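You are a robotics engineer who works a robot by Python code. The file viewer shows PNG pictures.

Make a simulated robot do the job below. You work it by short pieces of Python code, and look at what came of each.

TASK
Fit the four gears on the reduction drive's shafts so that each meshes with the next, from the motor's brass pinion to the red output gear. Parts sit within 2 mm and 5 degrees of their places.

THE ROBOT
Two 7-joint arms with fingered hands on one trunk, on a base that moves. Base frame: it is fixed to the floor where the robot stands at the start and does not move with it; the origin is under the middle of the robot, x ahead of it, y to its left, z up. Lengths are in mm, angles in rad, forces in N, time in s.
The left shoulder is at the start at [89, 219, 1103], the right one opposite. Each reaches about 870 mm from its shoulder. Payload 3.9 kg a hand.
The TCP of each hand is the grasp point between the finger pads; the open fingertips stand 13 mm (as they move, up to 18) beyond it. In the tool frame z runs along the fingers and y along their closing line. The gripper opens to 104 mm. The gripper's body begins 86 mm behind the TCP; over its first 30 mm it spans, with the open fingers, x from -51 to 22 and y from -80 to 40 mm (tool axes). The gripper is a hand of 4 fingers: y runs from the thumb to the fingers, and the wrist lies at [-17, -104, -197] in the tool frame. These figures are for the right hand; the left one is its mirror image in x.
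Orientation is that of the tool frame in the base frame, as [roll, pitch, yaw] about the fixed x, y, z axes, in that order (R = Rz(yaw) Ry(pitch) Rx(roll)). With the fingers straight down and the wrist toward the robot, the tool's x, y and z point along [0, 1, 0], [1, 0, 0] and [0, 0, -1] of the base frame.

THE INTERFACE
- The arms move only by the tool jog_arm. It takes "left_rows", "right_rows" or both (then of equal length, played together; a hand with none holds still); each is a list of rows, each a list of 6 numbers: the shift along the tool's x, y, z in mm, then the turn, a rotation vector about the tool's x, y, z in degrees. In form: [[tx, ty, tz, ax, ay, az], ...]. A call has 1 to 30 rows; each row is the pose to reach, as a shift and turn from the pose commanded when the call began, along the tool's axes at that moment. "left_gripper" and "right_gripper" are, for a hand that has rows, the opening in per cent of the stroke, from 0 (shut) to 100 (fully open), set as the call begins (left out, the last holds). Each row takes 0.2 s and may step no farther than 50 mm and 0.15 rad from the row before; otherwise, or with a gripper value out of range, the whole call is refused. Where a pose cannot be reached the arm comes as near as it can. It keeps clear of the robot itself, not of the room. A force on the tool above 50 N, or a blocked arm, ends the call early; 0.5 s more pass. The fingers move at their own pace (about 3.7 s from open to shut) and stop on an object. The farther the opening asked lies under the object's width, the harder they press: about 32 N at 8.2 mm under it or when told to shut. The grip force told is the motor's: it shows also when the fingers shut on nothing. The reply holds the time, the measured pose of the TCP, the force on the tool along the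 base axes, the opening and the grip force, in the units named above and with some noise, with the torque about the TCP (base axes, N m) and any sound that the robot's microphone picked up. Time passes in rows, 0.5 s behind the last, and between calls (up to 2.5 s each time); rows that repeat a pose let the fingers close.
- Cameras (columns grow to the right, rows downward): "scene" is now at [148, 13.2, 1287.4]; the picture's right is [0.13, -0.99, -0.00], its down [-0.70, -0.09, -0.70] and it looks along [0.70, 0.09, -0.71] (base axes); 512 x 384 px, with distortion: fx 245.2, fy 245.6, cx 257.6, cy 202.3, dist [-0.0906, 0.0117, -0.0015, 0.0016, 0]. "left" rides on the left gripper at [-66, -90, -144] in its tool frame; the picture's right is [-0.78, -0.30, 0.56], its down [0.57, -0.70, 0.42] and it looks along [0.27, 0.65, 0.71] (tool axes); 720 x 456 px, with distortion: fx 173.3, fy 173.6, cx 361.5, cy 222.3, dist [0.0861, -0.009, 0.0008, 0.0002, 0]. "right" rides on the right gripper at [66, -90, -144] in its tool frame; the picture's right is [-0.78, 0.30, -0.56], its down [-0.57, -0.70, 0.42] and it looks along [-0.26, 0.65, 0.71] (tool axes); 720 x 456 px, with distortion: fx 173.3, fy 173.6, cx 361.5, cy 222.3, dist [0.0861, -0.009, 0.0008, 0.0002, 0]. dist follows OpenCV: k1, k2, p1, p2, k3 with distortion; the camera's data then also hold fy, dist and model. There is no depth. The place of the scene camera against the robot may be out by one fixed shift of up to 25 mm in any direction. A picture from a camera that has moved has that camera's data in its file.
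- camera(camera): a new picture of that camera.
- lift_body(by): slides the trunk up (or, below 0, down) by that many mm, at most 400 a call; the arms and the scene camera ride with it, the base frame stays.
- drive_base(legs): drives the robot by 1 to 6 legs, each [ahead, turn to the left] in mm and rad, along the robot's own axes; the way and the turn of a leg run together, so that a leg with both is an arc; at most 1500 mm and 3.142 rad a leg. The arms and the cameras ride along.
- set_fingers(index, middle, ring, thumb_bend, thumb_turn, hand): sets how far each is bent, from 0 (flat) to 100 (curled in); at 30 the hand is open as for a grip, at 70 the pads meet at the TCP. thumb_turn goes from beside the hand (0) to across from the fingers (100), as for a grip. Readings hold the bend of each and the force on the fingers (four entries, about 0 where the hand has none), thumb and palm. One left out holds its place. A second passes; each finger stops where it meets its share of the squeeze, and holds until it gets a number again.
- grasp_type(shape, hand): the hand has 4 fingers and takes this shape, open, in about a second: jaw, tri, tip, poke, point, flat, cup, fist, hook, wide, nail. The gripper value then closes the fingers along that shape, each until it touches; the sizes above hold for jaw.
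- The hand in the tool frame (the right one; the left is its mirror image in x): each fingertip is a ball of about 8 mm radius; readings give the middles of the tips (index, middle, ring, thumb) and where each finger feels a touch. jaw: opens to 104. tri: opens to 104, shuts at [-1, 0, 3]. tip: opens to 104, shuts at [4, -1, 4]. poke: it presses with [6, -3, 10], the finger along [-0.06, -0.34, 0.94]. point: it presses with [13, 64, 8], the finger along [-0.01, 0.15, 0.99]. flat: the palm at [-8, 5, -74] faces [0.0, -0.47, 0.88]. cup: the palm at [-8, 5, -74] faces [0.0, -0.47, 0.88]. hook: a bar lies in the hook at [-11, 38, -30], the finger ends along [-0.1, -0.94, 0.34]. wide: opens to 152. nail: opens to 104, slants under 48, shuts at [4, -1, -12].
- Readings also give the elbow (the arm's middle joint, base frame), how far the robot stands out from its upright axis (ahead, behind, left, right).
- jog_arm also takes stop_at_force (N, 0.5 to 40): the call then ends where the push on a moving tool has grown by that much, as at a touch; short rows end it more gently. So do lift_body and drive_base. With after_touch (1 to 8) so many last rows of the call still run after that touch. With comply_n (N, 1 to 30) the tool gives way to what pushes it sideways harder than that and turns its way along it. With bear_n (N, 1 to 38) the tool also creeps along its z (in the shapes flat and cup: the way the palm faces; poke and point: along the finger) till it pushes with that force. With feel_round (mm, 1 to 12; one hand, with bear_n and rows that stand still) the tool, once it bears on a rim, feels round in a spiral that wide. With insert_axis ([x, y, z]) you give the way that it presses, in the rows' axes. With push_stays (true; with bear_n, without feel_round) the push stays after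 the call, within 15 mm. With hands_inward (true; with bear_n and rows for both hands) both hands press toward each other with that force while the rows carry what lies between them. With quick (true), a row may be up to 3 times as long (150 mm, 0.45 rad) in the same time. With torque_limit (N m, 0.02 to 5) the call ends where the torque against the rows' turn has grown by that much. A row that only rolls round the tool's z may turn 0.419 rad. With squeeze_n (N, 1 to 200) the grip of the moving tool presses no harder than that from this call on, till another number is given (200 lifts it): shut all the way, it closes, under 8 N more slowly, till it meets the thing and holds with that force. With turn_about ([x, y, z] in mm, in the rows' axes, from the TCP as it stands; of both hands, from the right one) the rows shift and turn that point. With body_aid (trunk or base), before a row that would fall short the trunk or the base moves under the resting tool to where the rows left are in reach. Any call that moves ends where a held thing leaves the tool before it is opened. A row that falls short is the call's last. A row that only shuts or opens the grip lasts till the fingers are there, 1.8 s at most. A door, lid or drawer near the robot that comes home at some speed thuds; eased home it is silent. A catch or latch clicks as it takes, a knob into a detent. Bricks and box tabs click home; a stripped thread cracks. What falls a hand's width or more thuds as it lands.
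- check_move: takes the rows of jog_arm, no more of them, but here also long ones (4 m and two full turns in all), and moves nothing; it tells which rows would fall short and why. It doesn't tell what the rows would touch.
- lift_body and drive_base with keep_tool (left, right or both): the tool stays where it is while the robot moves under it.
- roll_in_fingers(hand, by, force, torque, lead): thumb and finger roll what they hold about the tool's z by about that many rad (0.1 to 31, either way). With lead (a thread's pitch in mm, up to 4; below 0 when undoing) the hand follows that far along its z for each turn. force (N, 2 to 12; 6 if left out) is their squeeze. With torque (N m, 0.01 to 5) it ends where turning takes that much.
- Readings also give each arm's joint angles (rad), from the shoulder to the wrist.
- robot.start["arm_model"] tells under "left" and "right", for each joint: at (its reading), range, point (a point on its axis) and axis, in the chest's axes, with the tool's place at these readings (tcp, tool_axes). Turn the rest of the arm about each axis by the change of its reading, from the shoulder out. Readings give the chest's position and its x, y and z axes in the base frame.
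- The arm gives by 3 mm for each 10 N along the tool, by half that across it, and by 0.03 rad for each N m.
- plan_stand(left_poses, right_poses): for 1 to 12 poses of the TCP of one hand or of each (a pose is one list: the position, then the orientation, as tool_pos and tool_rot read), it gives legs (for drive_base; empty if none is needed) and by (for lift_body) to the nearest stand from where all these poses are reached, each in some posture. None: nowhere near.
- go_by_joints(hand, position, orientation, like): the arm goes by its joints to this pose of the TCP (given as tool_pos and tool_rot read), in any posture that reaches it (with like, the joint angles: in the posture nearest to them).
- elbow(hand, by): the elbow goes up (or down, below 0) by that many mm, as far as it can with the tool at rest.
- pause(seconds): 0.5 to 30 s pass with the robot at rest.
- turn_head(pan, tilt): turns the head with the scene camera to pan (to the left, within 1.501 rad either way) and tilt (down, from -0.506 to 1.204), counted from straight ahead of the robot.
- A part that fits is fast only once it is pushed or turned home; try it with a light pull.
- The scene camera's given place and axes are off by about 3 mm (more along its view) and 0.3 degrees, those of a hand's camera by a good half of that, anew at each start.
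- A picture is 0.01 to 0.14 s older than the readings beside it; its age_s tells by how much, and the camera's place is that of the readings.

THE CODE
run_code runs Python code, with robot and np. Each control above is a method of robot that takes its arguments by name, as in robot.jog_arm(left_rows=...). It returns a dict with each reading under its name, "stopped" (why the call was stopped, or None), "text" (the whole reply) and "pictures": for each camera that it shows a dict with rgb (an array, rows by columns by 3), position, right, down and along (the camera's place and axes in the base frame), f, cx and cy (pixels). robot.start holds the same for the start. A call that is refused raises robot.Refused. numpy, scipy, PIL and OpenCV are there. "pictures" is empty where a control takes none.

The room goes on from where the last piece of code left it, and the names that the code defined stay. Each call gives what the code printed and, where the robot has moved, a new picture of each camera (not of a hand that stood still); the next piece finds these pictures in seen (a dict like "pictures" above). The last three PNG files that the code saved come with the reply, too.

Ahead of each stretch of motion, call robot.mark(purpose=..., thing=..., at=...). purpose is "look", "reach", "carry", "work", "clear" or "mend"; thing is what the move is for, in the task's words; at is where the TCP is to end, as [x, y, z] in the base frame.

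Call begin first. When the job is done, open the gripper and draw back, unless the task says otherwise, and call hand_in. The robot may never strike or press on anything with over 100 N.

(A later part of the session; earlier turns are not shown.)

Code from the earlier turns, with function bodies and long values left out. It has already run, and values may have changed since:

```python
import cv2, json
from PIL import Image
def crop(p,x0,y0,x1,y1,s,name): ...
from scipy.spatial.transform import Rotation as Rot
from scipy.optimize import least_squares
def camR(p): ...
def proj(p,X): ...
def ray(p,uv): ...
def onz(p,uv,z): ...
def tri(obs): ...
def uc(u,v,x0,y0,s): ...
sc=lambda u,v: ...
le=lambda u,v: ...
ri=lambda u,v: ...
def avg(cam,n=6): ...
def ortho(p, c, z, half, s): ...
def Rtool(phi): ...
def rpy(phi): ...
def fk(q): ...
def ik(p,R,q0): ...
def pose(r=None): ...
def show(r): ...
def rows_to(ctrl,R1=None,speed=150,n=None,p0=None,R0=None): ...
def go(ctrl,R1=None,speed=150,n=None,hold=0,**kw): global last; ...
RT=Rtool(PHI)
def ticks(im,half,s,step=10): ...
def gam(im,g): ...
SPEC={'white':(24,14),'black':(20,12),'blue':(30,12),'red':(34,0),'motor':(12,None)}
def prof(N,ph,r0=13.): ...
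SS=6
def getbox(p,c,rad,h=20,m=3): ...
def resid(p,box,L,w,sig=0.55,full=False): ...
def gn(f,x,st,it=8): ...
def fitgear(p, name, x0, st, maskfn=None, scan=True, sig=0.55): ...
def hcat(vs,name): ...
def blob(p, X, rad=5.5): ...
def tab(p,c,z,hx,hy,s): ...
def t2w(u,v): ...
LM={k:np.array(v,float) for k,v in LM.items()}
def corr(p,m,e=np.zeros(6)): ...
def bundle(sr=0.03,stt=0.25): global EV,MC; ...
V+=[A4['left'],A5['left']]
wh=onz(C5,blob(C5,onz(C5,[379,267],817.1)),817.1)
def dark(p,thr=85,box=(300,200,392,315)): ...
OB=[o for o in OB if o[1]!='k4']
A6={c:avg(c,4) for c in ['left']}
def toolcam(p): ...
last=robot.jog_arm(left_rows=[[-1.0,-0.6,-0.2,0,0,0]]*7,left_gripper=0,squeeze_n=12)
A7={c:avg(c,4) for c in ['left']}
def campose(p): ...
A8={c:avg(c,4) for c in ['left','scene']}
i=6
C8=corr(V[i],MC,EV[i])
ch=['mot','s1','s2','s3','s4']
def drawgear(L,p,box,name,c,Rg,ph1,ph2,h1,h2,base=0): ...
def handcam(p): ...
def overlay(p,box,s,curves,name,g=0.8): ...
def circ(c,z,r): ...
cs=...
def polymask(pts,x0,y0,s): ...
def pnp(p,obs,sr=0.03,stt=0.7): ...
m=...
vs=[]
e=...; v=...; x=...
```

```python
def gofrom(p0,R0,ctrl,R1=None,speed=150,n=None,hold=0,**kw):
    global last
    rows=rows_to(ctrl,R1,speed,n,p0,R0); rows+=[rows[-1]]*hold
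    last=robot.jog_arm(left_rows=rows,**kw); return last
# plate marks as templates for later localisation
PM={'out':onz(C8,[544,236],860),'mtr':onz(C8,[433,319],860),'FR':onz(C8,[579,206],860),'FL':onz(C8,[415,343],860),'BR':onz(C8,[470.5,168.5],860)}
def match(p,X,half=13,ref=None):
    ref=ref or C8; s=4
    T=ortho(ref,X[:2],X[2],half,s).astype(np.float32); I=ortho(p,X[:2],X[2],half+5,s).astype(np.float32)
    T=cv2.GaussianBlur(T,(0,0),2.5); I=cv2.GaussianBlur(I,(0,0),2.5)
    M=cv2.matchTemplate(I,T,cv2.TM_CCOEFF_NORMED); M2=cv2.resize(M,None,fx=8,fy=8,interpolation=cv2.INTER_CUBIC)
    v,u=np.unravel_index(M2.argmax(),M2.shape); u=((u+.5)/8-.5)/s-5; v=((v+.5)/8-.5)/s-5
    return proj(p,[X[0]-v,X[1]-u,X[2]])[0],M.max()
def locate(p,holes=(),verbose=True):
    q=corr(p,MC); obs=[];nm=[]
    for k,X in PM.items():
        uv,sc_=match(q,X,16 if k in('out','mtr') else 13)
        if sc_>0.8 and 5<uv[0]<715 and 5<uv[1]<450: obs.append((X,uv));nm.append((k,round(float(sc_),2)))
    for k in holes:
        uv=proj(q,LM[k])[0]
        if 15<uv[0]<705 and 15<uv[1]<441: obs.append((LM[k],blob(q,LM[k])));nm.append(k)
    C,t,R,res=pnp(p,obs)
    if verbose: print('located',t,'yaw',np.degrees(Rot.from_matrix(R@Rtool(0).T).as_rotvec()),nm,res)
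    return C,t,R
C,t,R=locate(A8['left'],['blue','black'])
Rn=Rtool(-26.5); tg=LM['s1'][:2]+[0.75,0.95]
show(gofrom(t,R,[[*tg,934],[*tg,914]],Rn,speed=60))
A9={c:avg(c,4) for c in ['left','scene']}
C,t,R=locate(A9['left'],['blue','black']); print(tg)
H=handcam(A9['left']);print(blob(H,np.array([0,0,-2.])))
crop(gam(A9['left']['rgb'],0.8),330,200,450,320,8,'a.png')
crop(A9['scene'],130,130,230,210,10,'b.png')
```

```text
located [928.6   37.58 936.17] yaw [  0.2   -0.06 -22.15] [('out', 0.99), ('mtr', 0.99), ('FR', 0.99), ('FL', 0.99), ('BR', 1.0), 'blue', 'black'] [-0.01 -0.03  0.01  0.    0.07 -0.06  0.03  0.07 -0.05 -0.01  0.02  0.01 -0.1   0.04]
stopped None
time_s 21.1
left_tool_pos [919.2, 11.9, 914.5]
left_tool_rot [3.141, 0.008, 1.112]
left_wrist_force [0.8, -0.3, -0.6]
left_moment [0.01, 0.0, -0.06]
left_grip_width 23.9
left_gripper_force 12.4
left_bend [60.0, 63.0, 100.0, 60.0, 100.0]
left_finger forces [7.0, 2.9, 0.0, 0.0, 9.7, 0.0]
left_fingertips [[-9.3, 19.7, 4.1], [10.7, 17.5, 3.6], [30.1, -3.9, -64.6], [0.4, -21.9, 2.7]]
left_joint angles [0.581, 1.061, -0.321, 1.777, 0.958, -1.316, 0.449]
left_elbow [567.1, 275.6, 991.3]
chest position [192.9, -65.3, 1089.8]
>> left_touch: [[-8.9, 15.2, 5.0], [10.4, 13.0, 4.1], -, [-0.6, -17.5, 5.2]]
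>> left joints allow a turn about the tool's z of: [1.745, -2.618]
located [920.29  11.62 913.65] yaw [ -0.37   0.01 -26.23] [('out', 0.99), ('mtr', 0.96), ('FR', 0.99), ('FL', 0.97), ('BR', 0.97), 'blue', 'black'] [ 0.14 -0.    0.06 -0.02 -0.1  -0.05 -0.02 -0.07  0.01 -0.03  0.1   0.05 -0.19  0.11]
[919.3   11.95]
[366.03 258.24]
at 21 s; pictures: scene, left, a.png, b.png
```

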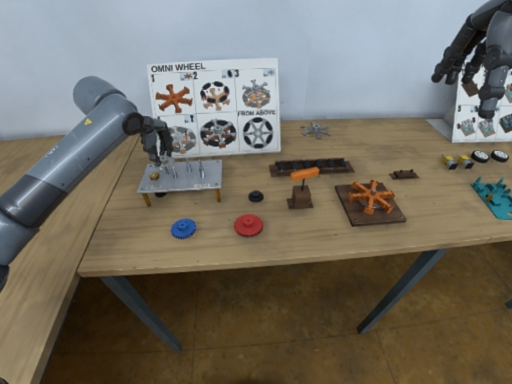

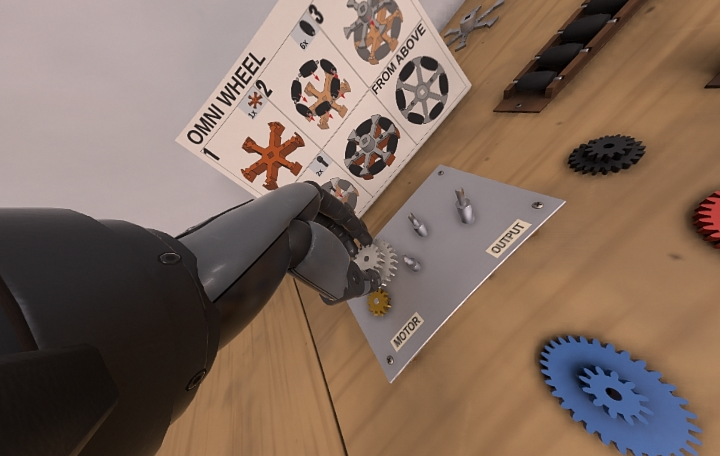

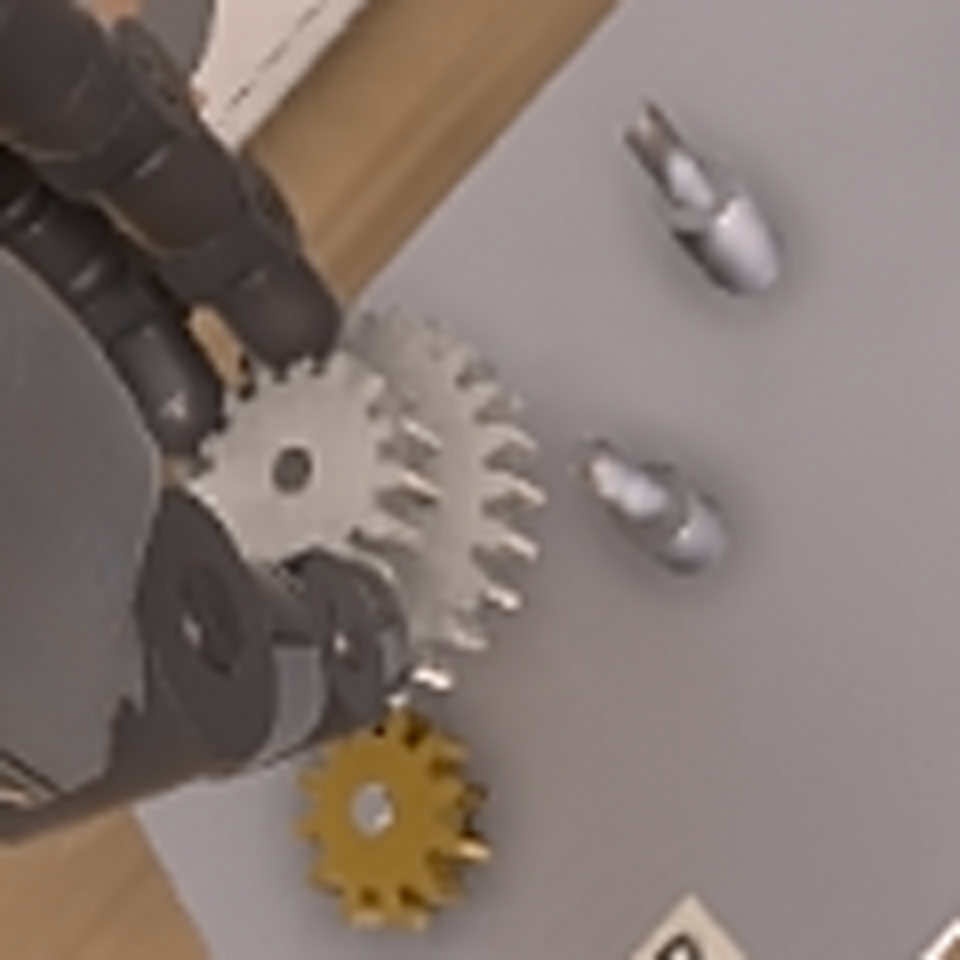

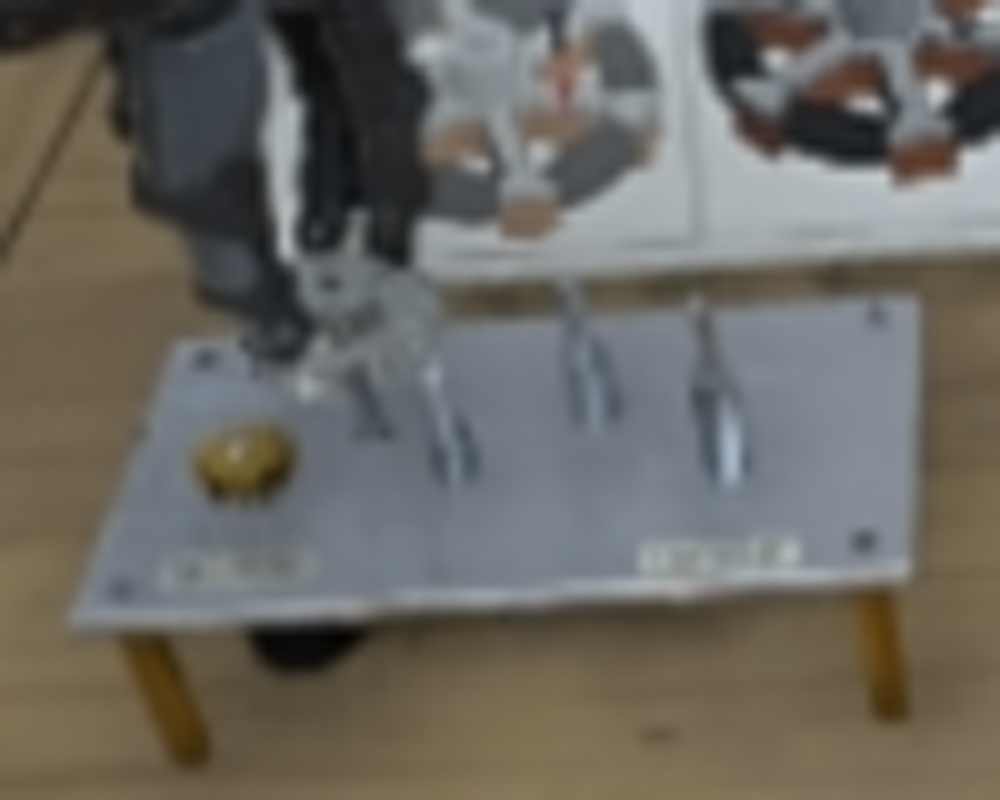

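```python
def line_rows(t,R,Rn,xy,z1,step=4):
    zs=np.linspace(t[2],z1,int(np.ceil(abs(t[2]-z1)/step))+1)[1:]; zs=np.r_[t[2]-1.2,zs]
    rv=np.degrees(Rot.from_matrix(R.T@Rn).as_rotvec())
    return [np.r_[R.T@(np.r_[xy,z]-t),rv].tolist() for z in zs]
last=robot.jog_arm(left_rows=line_rows(t,Rn,Rn,[919.6,12.2],882),stop_at_force=4); show(last)
A10={c:avg(c,4) for c in ['left','scene']}
C,t,R=locate(A10['left'],['blue','black'])
crop(gam(A10['left']['rgb'],0.8),320,200,440,330,8,'a.png')
crop(A10['scene'],130,130,230,210,10,'b.png')
```

```text
stopped stopped in row 7 (left hand): the force on the tool changed by as much as was asked; the commanded pose now lies on the row's line, as far along as the tool got
time_s 22.9
left_tool_pos [919.2, 12.0, 904.6]
left_tool_rot [3.138, 0.004, 1.112]
left_wrist_force [2.2, -0.5, 4.4]
left_moment [-0.03, 0.02, 0.01]
left_grip_width 20.8
left_gripper_force 4.8
left_bend [62.0, 64.0, 100.0, 62.0, 100.0]
left_finger forces [3.4, 0.6, 0.0, 0.0, 4.6, 0.0]
left_fingertips [[-7.2, 18.3, 3.9], [11.3, 17.6, 3.5], [30.9, -5.2, -63.0], [0.7, -15.8, 1.9]]
left_joint angles [0.565, 1.052, -0.328, 1.773, 0.941, -1.295, 0.45]
left_elbow [567.4, 274.7, 986.9]
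chest position [192.4, -65.5, 1089.8]
>> left_touch: [[-8.4, 13.9, 7.0], [9.4, 11.4, 8.2], -, [0.3, -15.4, 9.0]]
>> left joints allow a turn about the tool's z of: [1.745, -2.618]
>> stopped in row 7 (left hand): the force on the tool changed by as much as was asked; the commanded pose now lies on the row's line, as far along as the tool got
located [920.78  10.97 903.94] yaw [ -0.27  -0.24 -26.19] [('out', 0.99), ('mtr', 0.94), ('FR', 0.99), ('FL', 0.97), ('BR', 0.98), 'blue', 'black'] [ 0.09  0.03  0.03  0.   -0.03  0.01  0.1   0.01 -0.1  -0.04 -0.03  0.03 -0.06 -0.08]
at 23 s; pictures: scene, left, a.png, b.png
```

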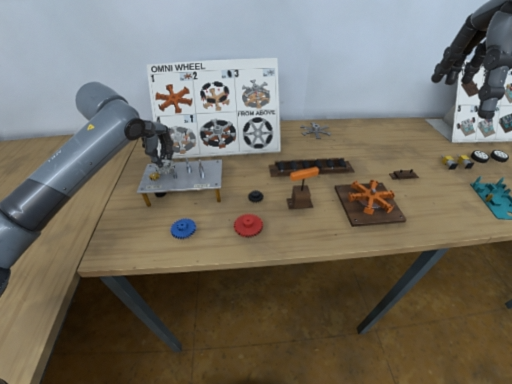

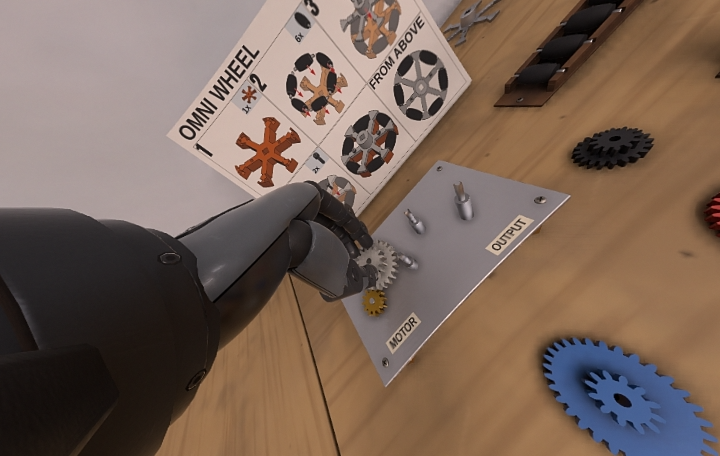

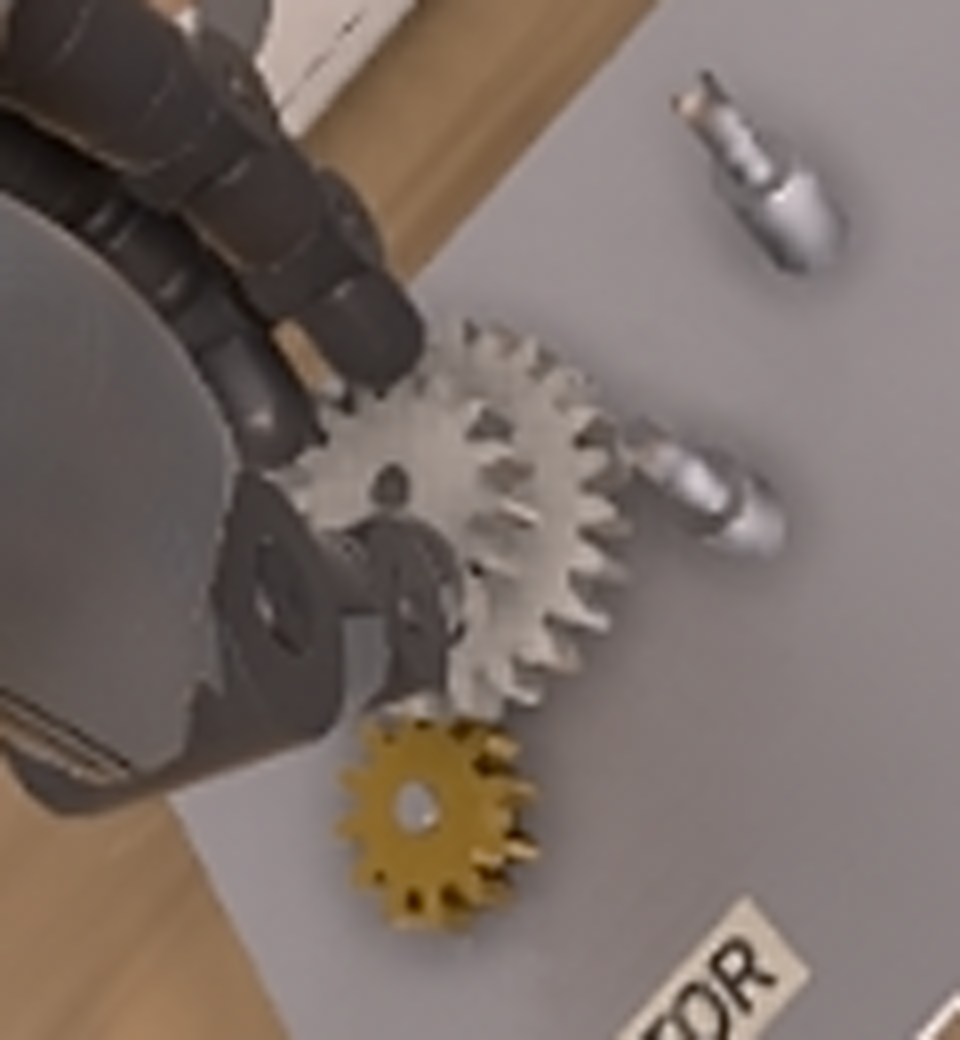

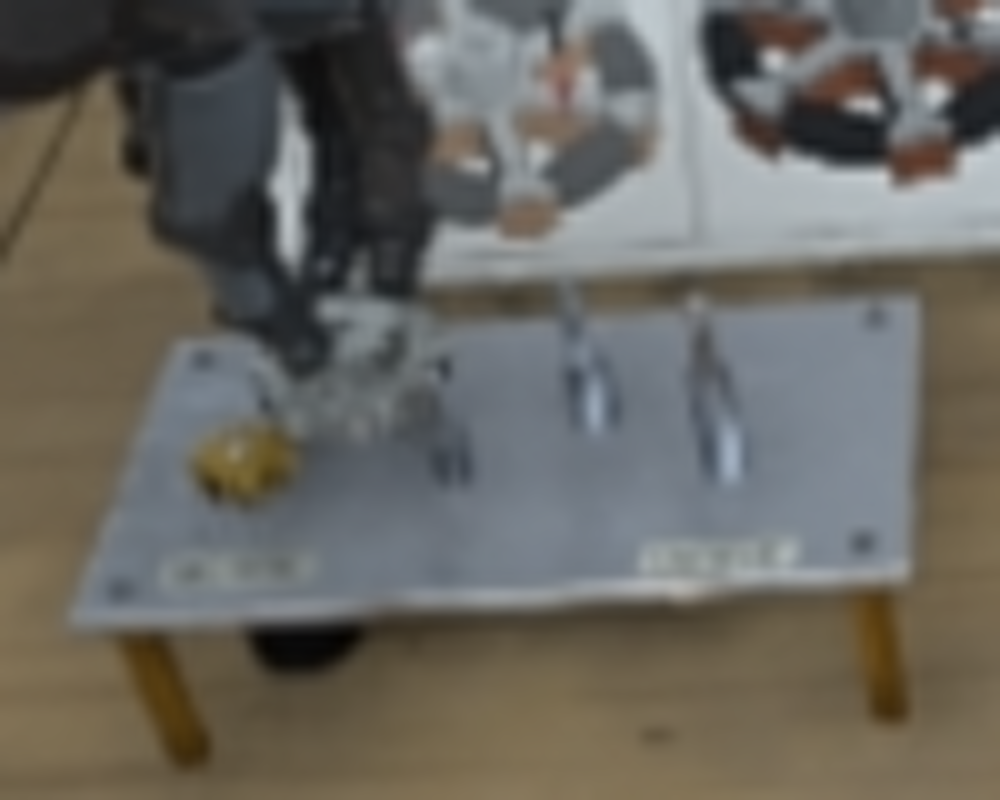

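```python
rr=robot.camera(camera='left'); print(rr['text'])
A11={c:avg(c,4) for c in ['left','scene','right']}
hcat([cv2.resize(gam(A['left']['rgb'][225:305,340:410],0.8),None,fx=12,fy=12,interpolation=cv2.INTER_CUBIC) for A in (A10,A11)],'b.png')
m=polymask([(280,480),(350,420),(430,400),(450,310),(600,320),(610,480),(680,560),(660,700),(470,700),(490,580),(450,510),(360,505),(320,520)],320,200,8)
res=[]
for tl in (8,16,24):
  for z in (882,886):
    h=onz(C,uc(391,486,320,200,8),z+17); ax=-np.radians(tl)*Rn[:,0]; b=h-Rot.from_rotvec(ax).apply([0,0,18])
    x,e,v=fitgear(C,'white',[*b,0,0,8,18,ax[0],ax[1]],[.3,.3,.3,.01,.02,0,0,.01,.01],m);print(x[:3],np.degrees(x[[3,4,7,8]]),e);res.append((e,v))
res.sort(key=lambda a:a[0]);hcat([r_[1] for r_ in res[:3]],'a.png')
```

```text
taken
[916.42   9.77 881.88] [ 2.22 23.38 -1.46 -1.38] 7.530909189249978
[915.14   9.56 883.97] [ 2.29 23.03 -1.46 -1.59] 7.372129232125281
[918.     8.31 884.9 ] [ -0.43  -2.91  -6.06 -12.8 ] 8.563283232885842
[916.52   8.06 887.06] [ -0.04  -2.99  -6.19 -12.42] 8.351123652314309
[923.03   8.35 883.01] [ 10.24   8.3   -8.95 -22.95] 8.977832561259136
[919.42   7.16 887.96] [ 11.34   6.41  -9.49 -22.95] 9.031229347080929
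at 23 s; pictures: b.png, a.png
```

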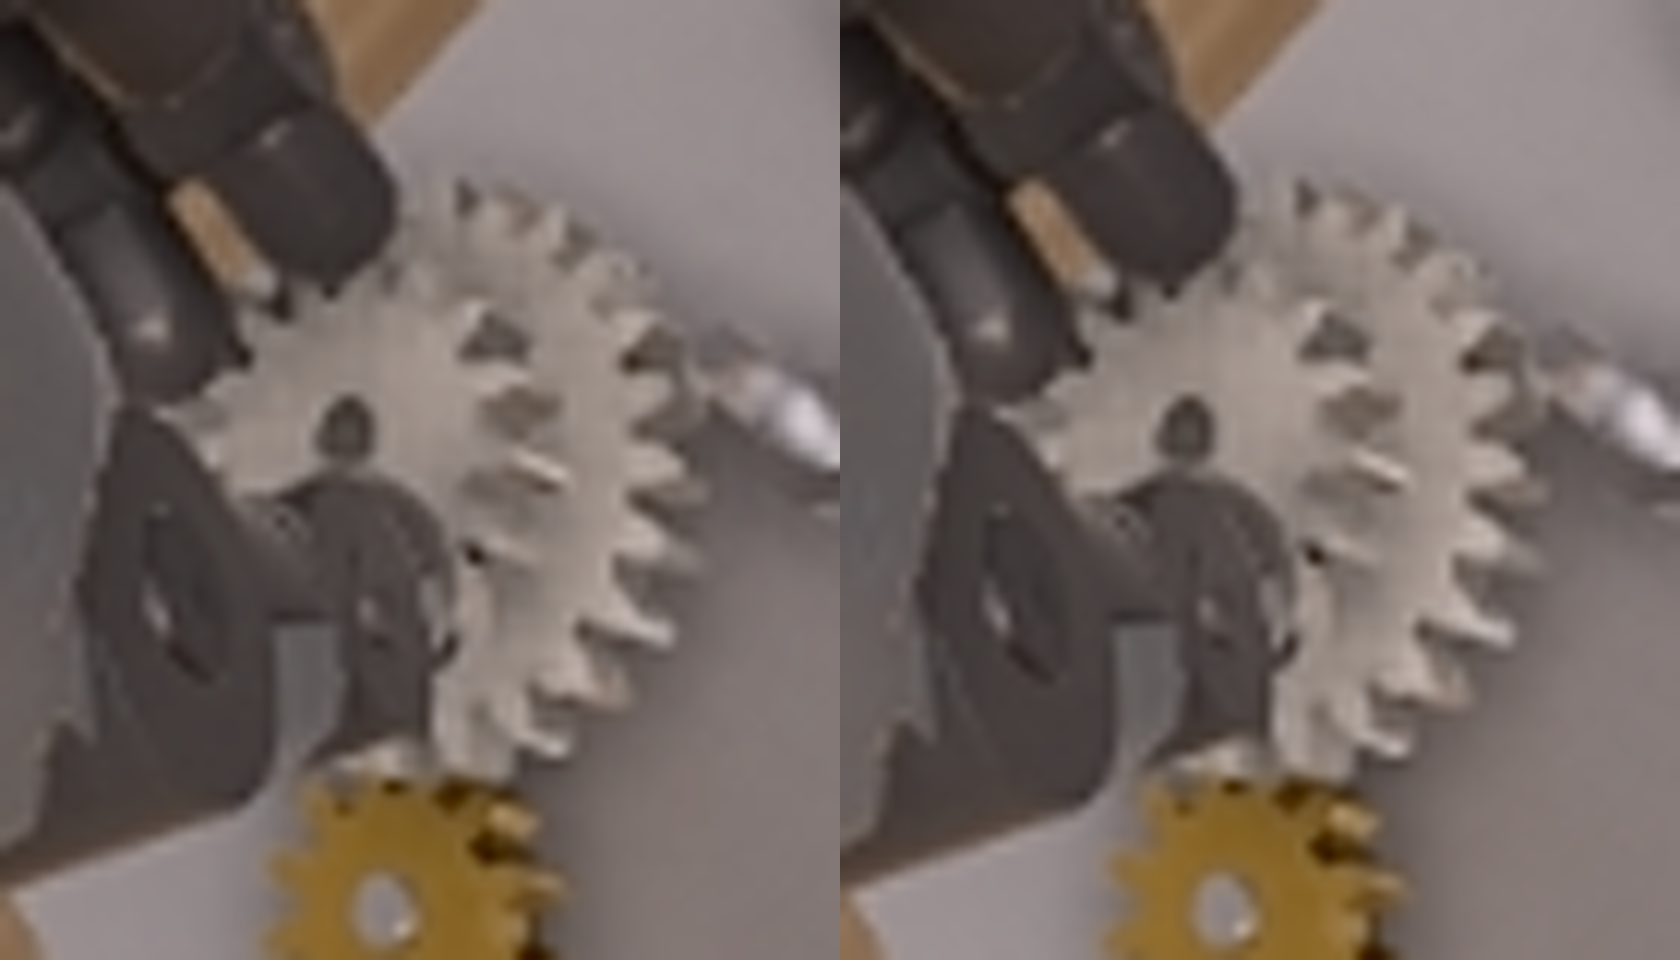

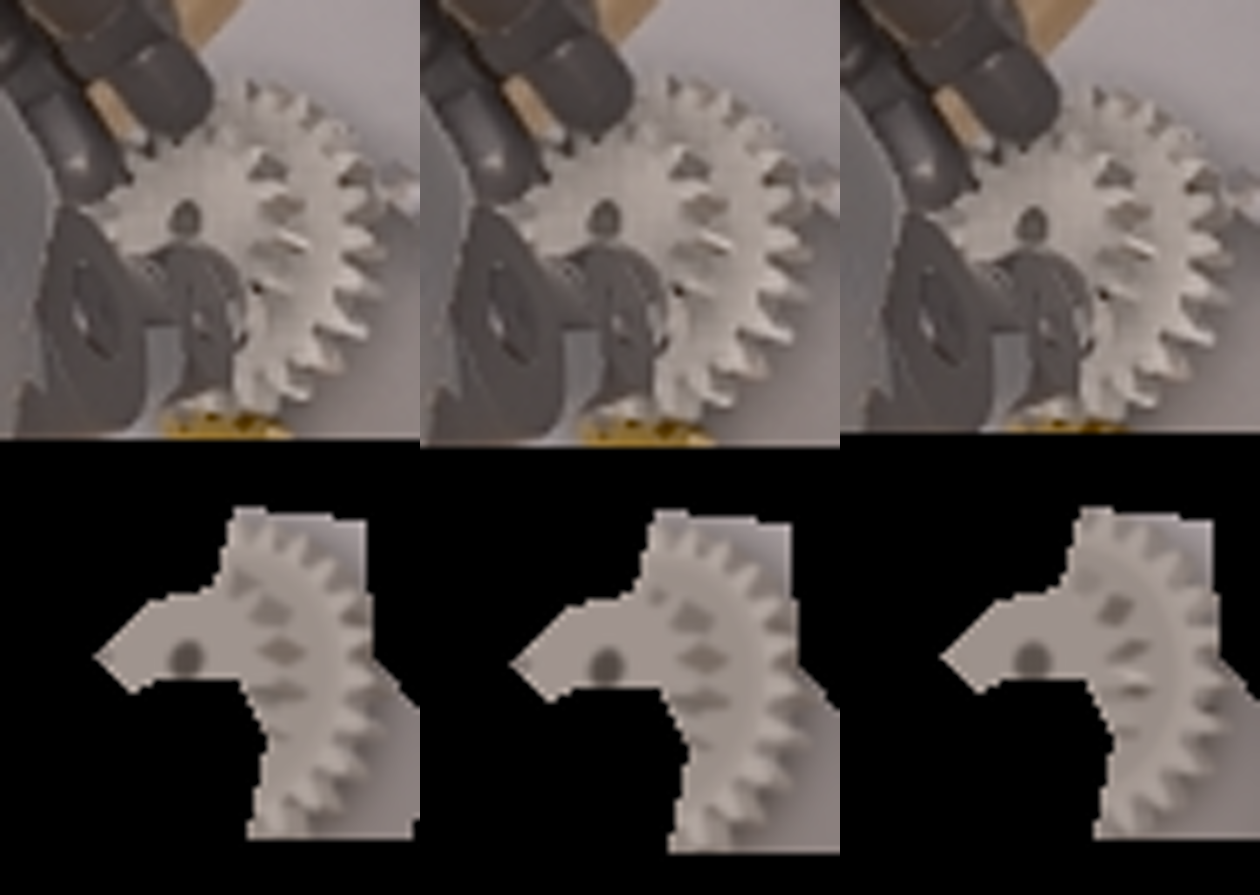

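```python
last=robot.jog_arm(left_rows=[[0.3,-0.8,0,0,0,0],[0.3,-1.5,0,0,0,0],[0.3,-1.8,1,0,0,0]],left_gripper=40); show(last)
A12={c:avg(c,4) for c in ['left','scene']}
C,t,R=locate(A12['left'],['blue','black'])
crop(gam(A12['left']['rgb'],0.8),320,200,440,330,8,'a.png')
crop(A12['scene'],130,130,230,210,10,'b.png')
overlay(C,[340,225,430,325],10,[circ(LM['s1'],880,16),circ(LM['s1'],870,26),circ(LM['s1'],880,3)],'c.png')
```

```text
stopped None
time_s 25.2
left_tool_pos [917.2, 14.4, 901.3]
left_tool_rot [3.14, 0.004, 1.112]
left_wrist_force [1.1, -0.1, -0.6]
left_moment [-0.01, -0.04, -0.01]
left_grip_width 40.6
left_gripper_force 0.0
left_bend [54.0, 54.0, 95.0, 56.0, 100.0]
left_finger forces [0.0, 0.0, 0.0, 0.0, 0.1, 0.0]
left_fingertips [[-9.4, 29.6, 5.0], [10.7, 29.4, 3.9], [30.4, -7.6, -53.6], [-0.3, -29.0, 2.5]]
left_joint angles [0.55, 1.056, -0.323, 1.785, 0.941, -1.293, 0.452]
left_elbow [565.0, 279.2, 991.4]
chest position [192.8, -65.3, 1089.7]
>> left joints allow a turn about the tool's z of: [1.745, -2.618]
located [918.09  13.25 900.87] yaw [ -0.3   -0.07 -26.19] [('out', 0.98), ('mtr', 0.94), ('FR', 0.99), ('FL', 0.96), ('BR', 0.97), 'blue', 'black'] [ 0.08  0.02  0.04  0.01  0.04  0.    0.02 -0.02  0.05 -0.1  -0.11  0.09 -0.09 -0.1 ]
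at 25 s; pictures: scene, left, a.png, b.png, c.png
```

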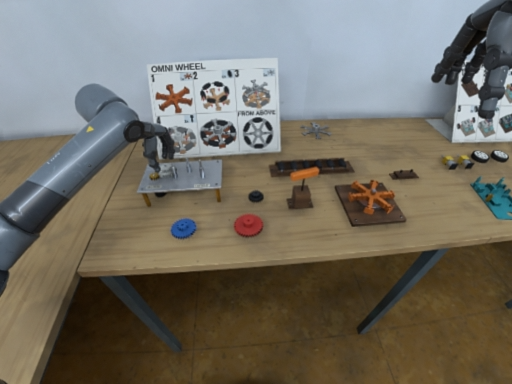

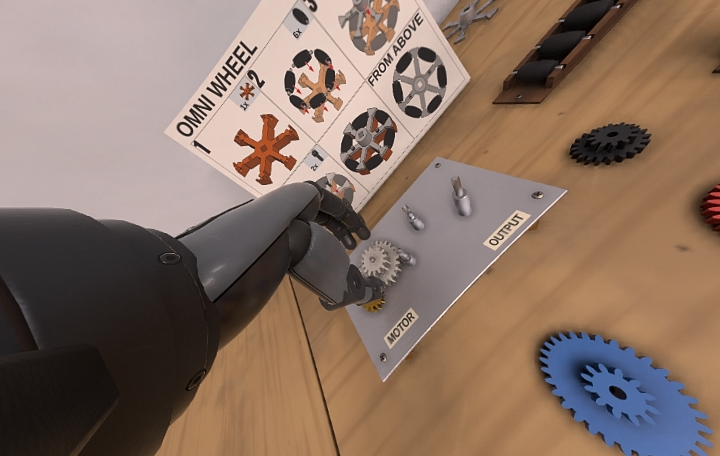

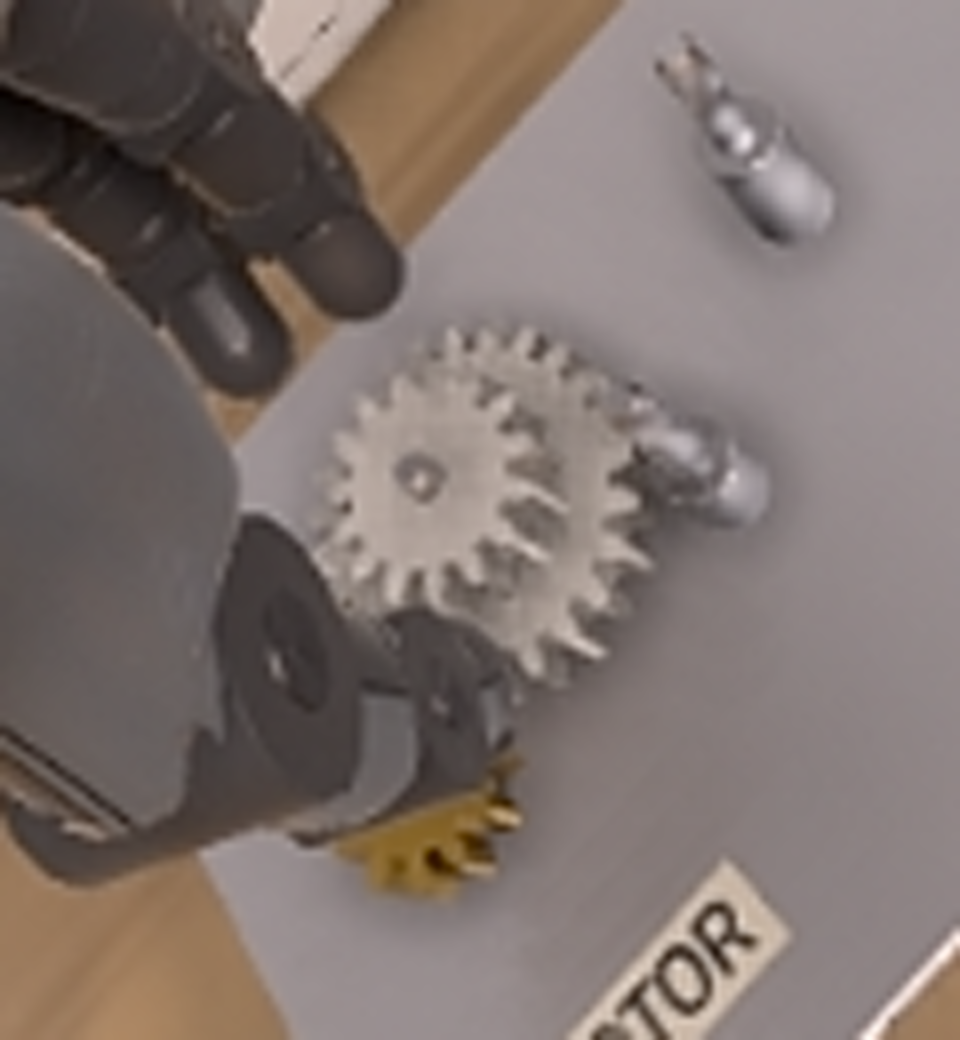

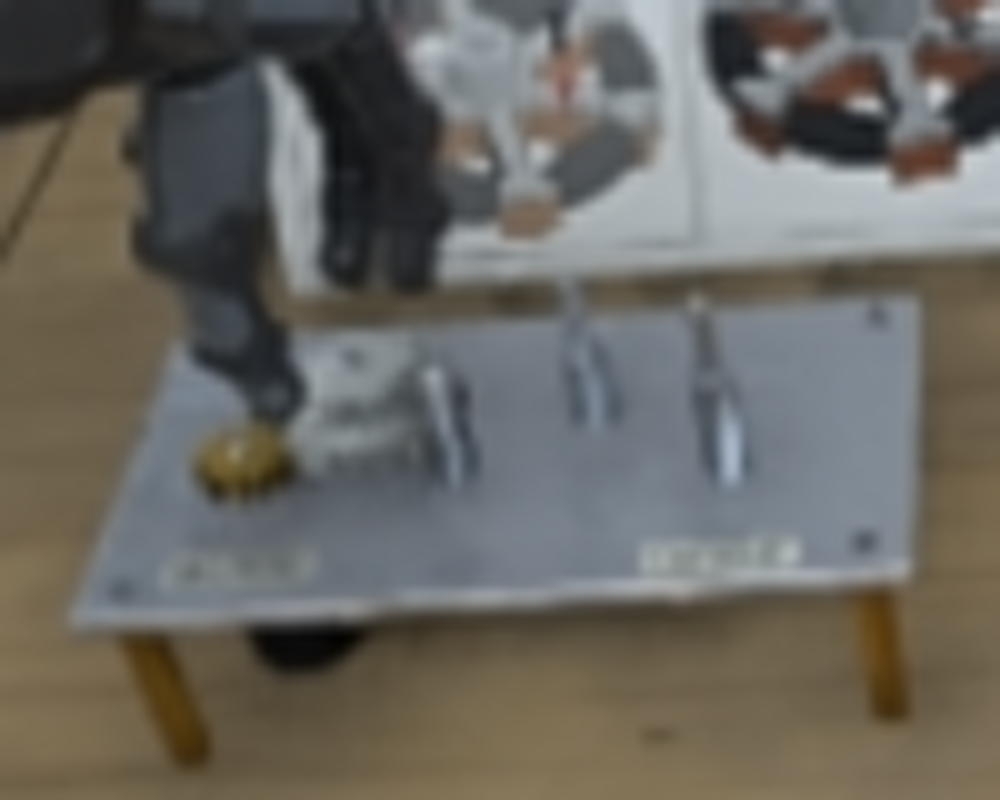

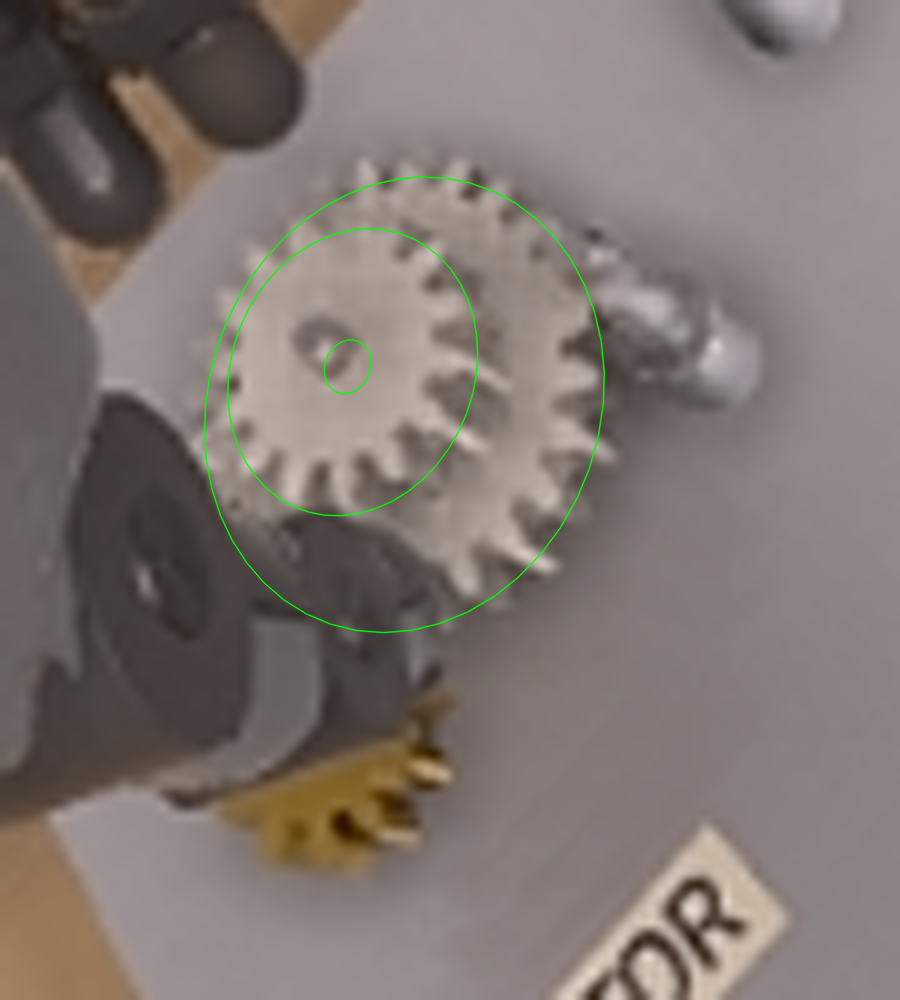

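```python
A13={c:avg(c,4) for c in ['left','scene']}
C,t,R=locate(A13['left'],['blue','black'])
m=polymask([(300,500),(330,400),(420,320),(560,300),(610,380),(620,470),(670,540),(660,700),(540,720),(480,610),(380,590),(330,560)],320,200,8)
vs=[]
for z in (862,865,868):
    h=onz(C,uc(428,482,320,200,8),z+18)
    x,e,v=fitgear(C,'white',[h[0],h[1],z,0,0,8,18,0,0],[.3,.3,0,.01,.02,0,0,0,0],m);print(x[:3],np.degrees(x[[3,4,7,8]]),e)
    x,e,v=fitgear(C,'white',x,[.3,.3,0,.01,.02,0,0,.01,.01],m,scan=False);print('   ',x[:3],np.degrees(x[[3,4,7,8]]),e);vs.append(v)
hcat(vs,'a.png');print(LM['s1'])
C4=corr(V[4],MC,EV[4]);C5=corr(V[5],MC,EV[5])
cs=[circ(LM['mot'],870,14),circ(LM['mot'],862,14)]
for j,k in enumerate(ch[1:]): cs+=[circ(LM[k],860,6),circ(LM[k],862+10*j,6),circ(LM[k],LM[k][2],3)]
overlay(C5,[340,55,420,175],11,cs,'b.png')
crop(gam(A13['left']['rgb'],0.9),350,230,420,300,14,'c.png')
```

```text
located [918.09  13.26 900.87] yaw [ -0.3   -0.07 -26.19] [('out', 0.98), ('mtr', 0.94), ('FR', 0.99), ('FL', 0.96), ('BR', 0.97), 'blue', 'black'] [ 0.09  0.02  0.04  0.    0.02  0.03  0.02 -0.02  0.06 -0.11 -0.1   0.08 -0.09 -0.1 ]
[920.45   9.53 862.  ] [1.87 3.21 0.   0.  ] 10.808198759487178
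    [920.37   9.66 862.  ] [1.58 3.14 0.13 0.16] 10.890833967763578
[918.42   9.46 865.  ] [1.63 3.34 0.   0.  ] 10.510312918631131
    [918.42   9.46 865.  ] [1.63 3.34 0.   0.  ] 10.51154179472739
[916.55   9.2  868.  ] [1.58 3.32 0.   0.  ] 10.351647429896222
    [916.55   9.2  868.  ] [1.58 3.32 0.   0.  ] 10.350010570878894
[918.55  11.   885.36]
at 25 s; pictures: a.png, b.png, c.png
```

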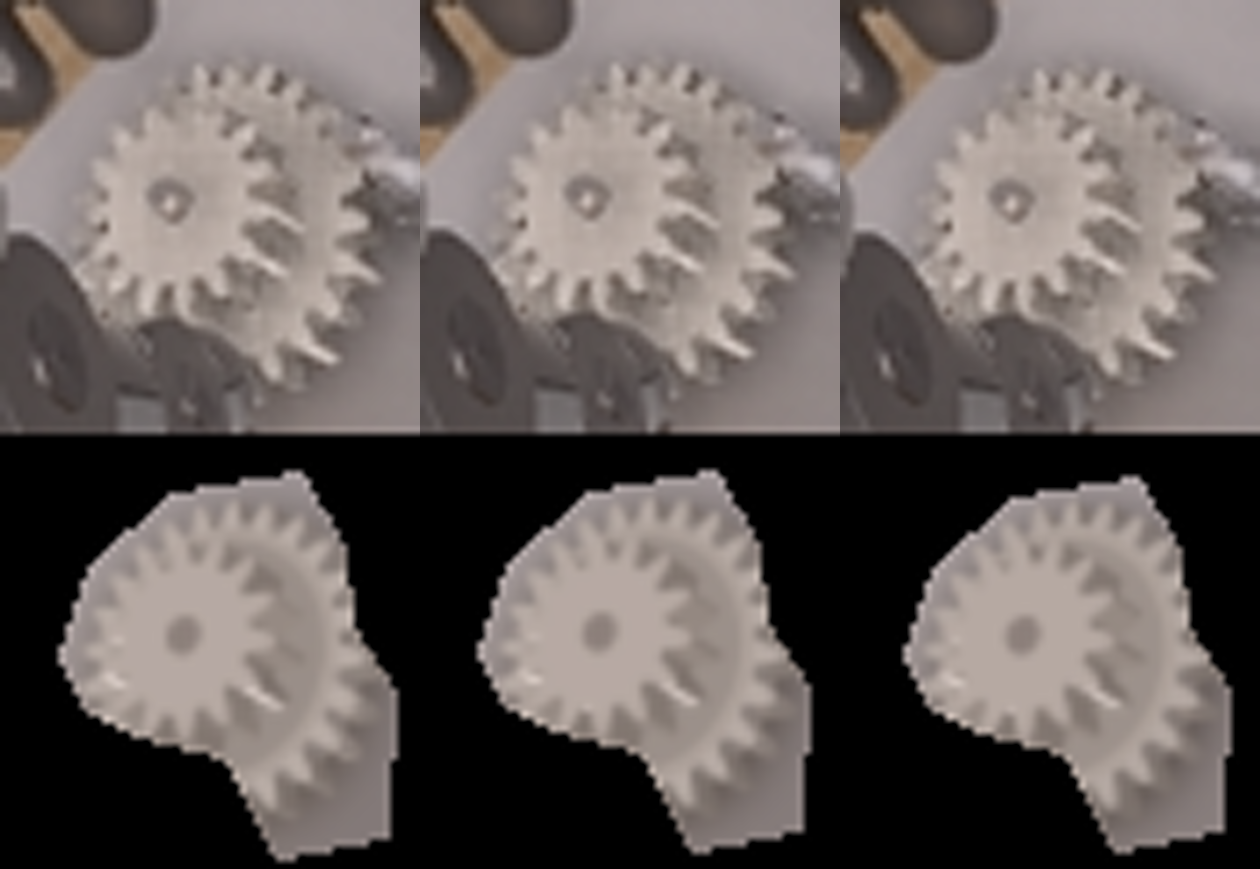

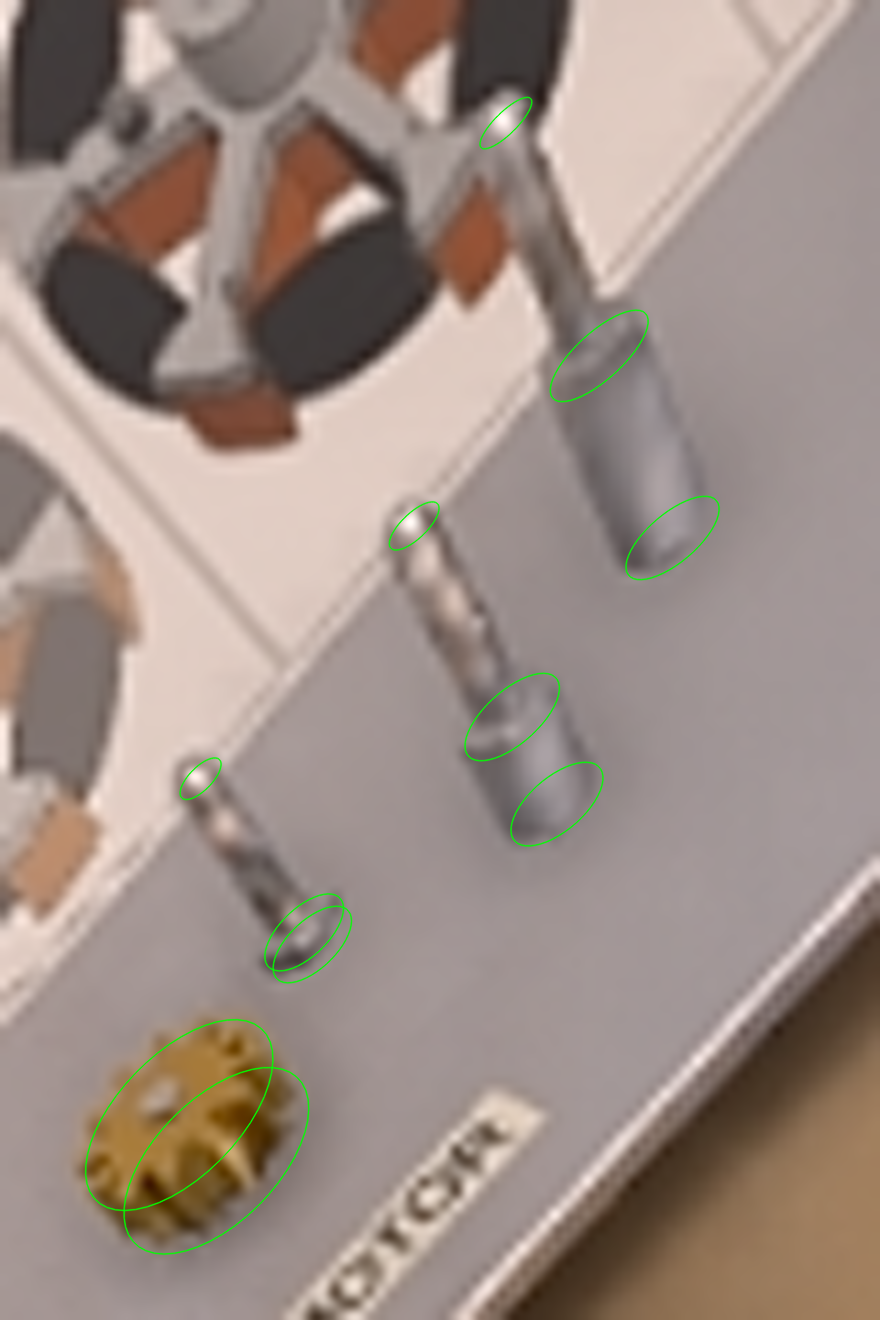

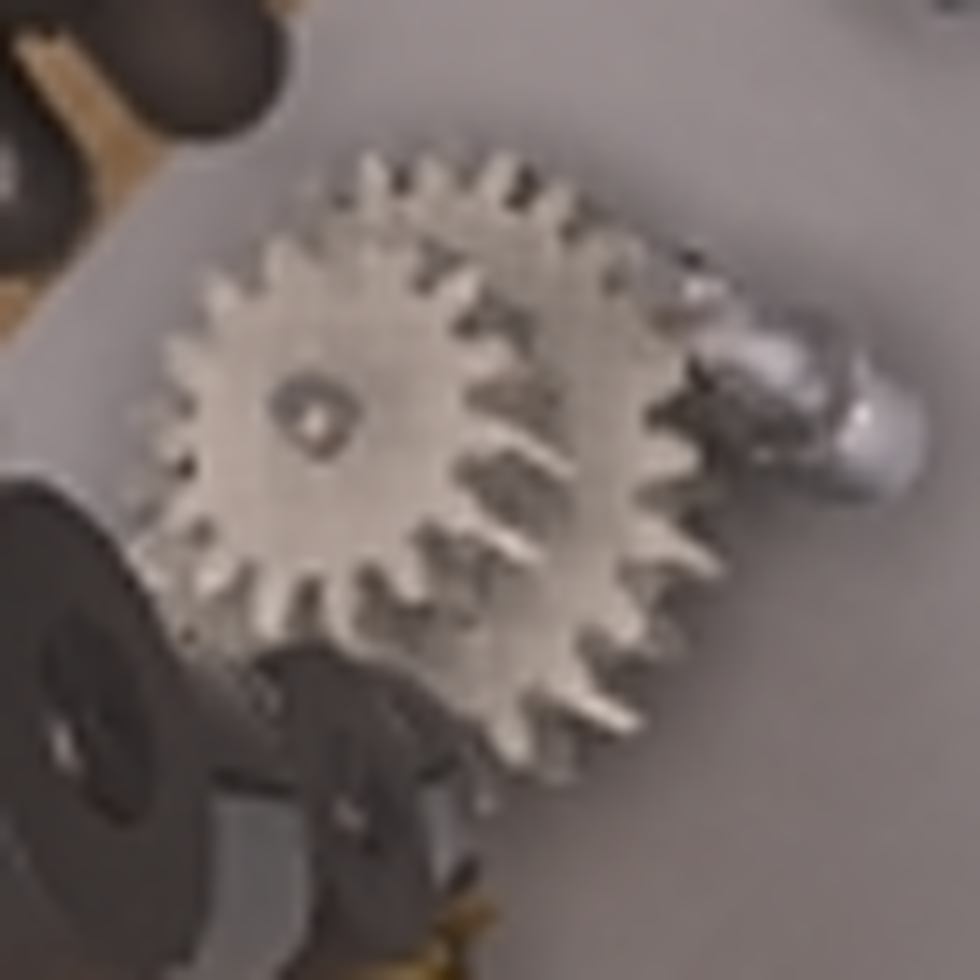

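```python
robot.mark(purpose='work',thing='white gear',at=[919.5,10.6,881])
last=robot.jog_arm(left_rows=line_rows(t,Rn,Rn,[919.6,10.8],878.5,3),left_gripper=32,stop_at_force=3); show(last)
A14={c:avg(c,4) for c in ['left','scene']}
C,t,R=locate(A14['left'],['blue','black'])
crop(gam(A14['left']['rgb'],0.8),320,200,440,330,8,'a.png')
```

```text
stopped stopped in row 9 (left hand): the force on the tool changed by as much as was asked; the commanded pose now lies on the row's line, as far along as the tool got
time_s 27.6
left_tool_pos [918.9, 11.5, 885.0]
left_tool_rot [3.14, 0.004, 1.112]
left_wrist_force [0.7, 0.4, 1.7]
left_moment [0.01, -0.03, 0.01]
left_grip_width 34.3
left_gripper_force 0.0
left_bend [57.0, 57.0, 95.0, 57.0, 100.0]
left_finger forces [0.0, 0.5, 0.0, 0.0, 0.2, 0.0]
left_fingertips [[-8.6, 25.3, 3.6], [10.7, 24.4, 4.5], [30.4, -7.6, -53.6], [0.2, -26.3, 3.3]]
left_joint angles [0.534, 1.038, -0.34, 1.772, 0.915, -1.264, 0.452]
left_elbow [563.0, 278.9, 981.0]
chest position [192.6, -65.3, 1089.7]
>> left_touch: [-, [7.4, 21.8, 11.6], -, -]
>> left joints allow a turn about the tool's z of: [1.745, -1.396]
>> stopped in row 9 (left hand): the force on the tool changed by as much as was asked; the commanded pose now lies on the row's line, as far along as the tool got
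located [919.6   11.15 883.76] yaw [ -0.37  -0.03 -26.17] [('out', 0.97), ('mtr', 0.92), ('FR', 0.99), ('FL', 0.95), ('BR', 0.96), 'blue', 'black'] [ 0.25 -0.03  0.05 -0.07 -0.02  0.03 -0.07 -0.12  0.07 -0.04 -0.1   0.19 -0.07  0.  ]
at 28 s; pictures: scene, left, a.png
```

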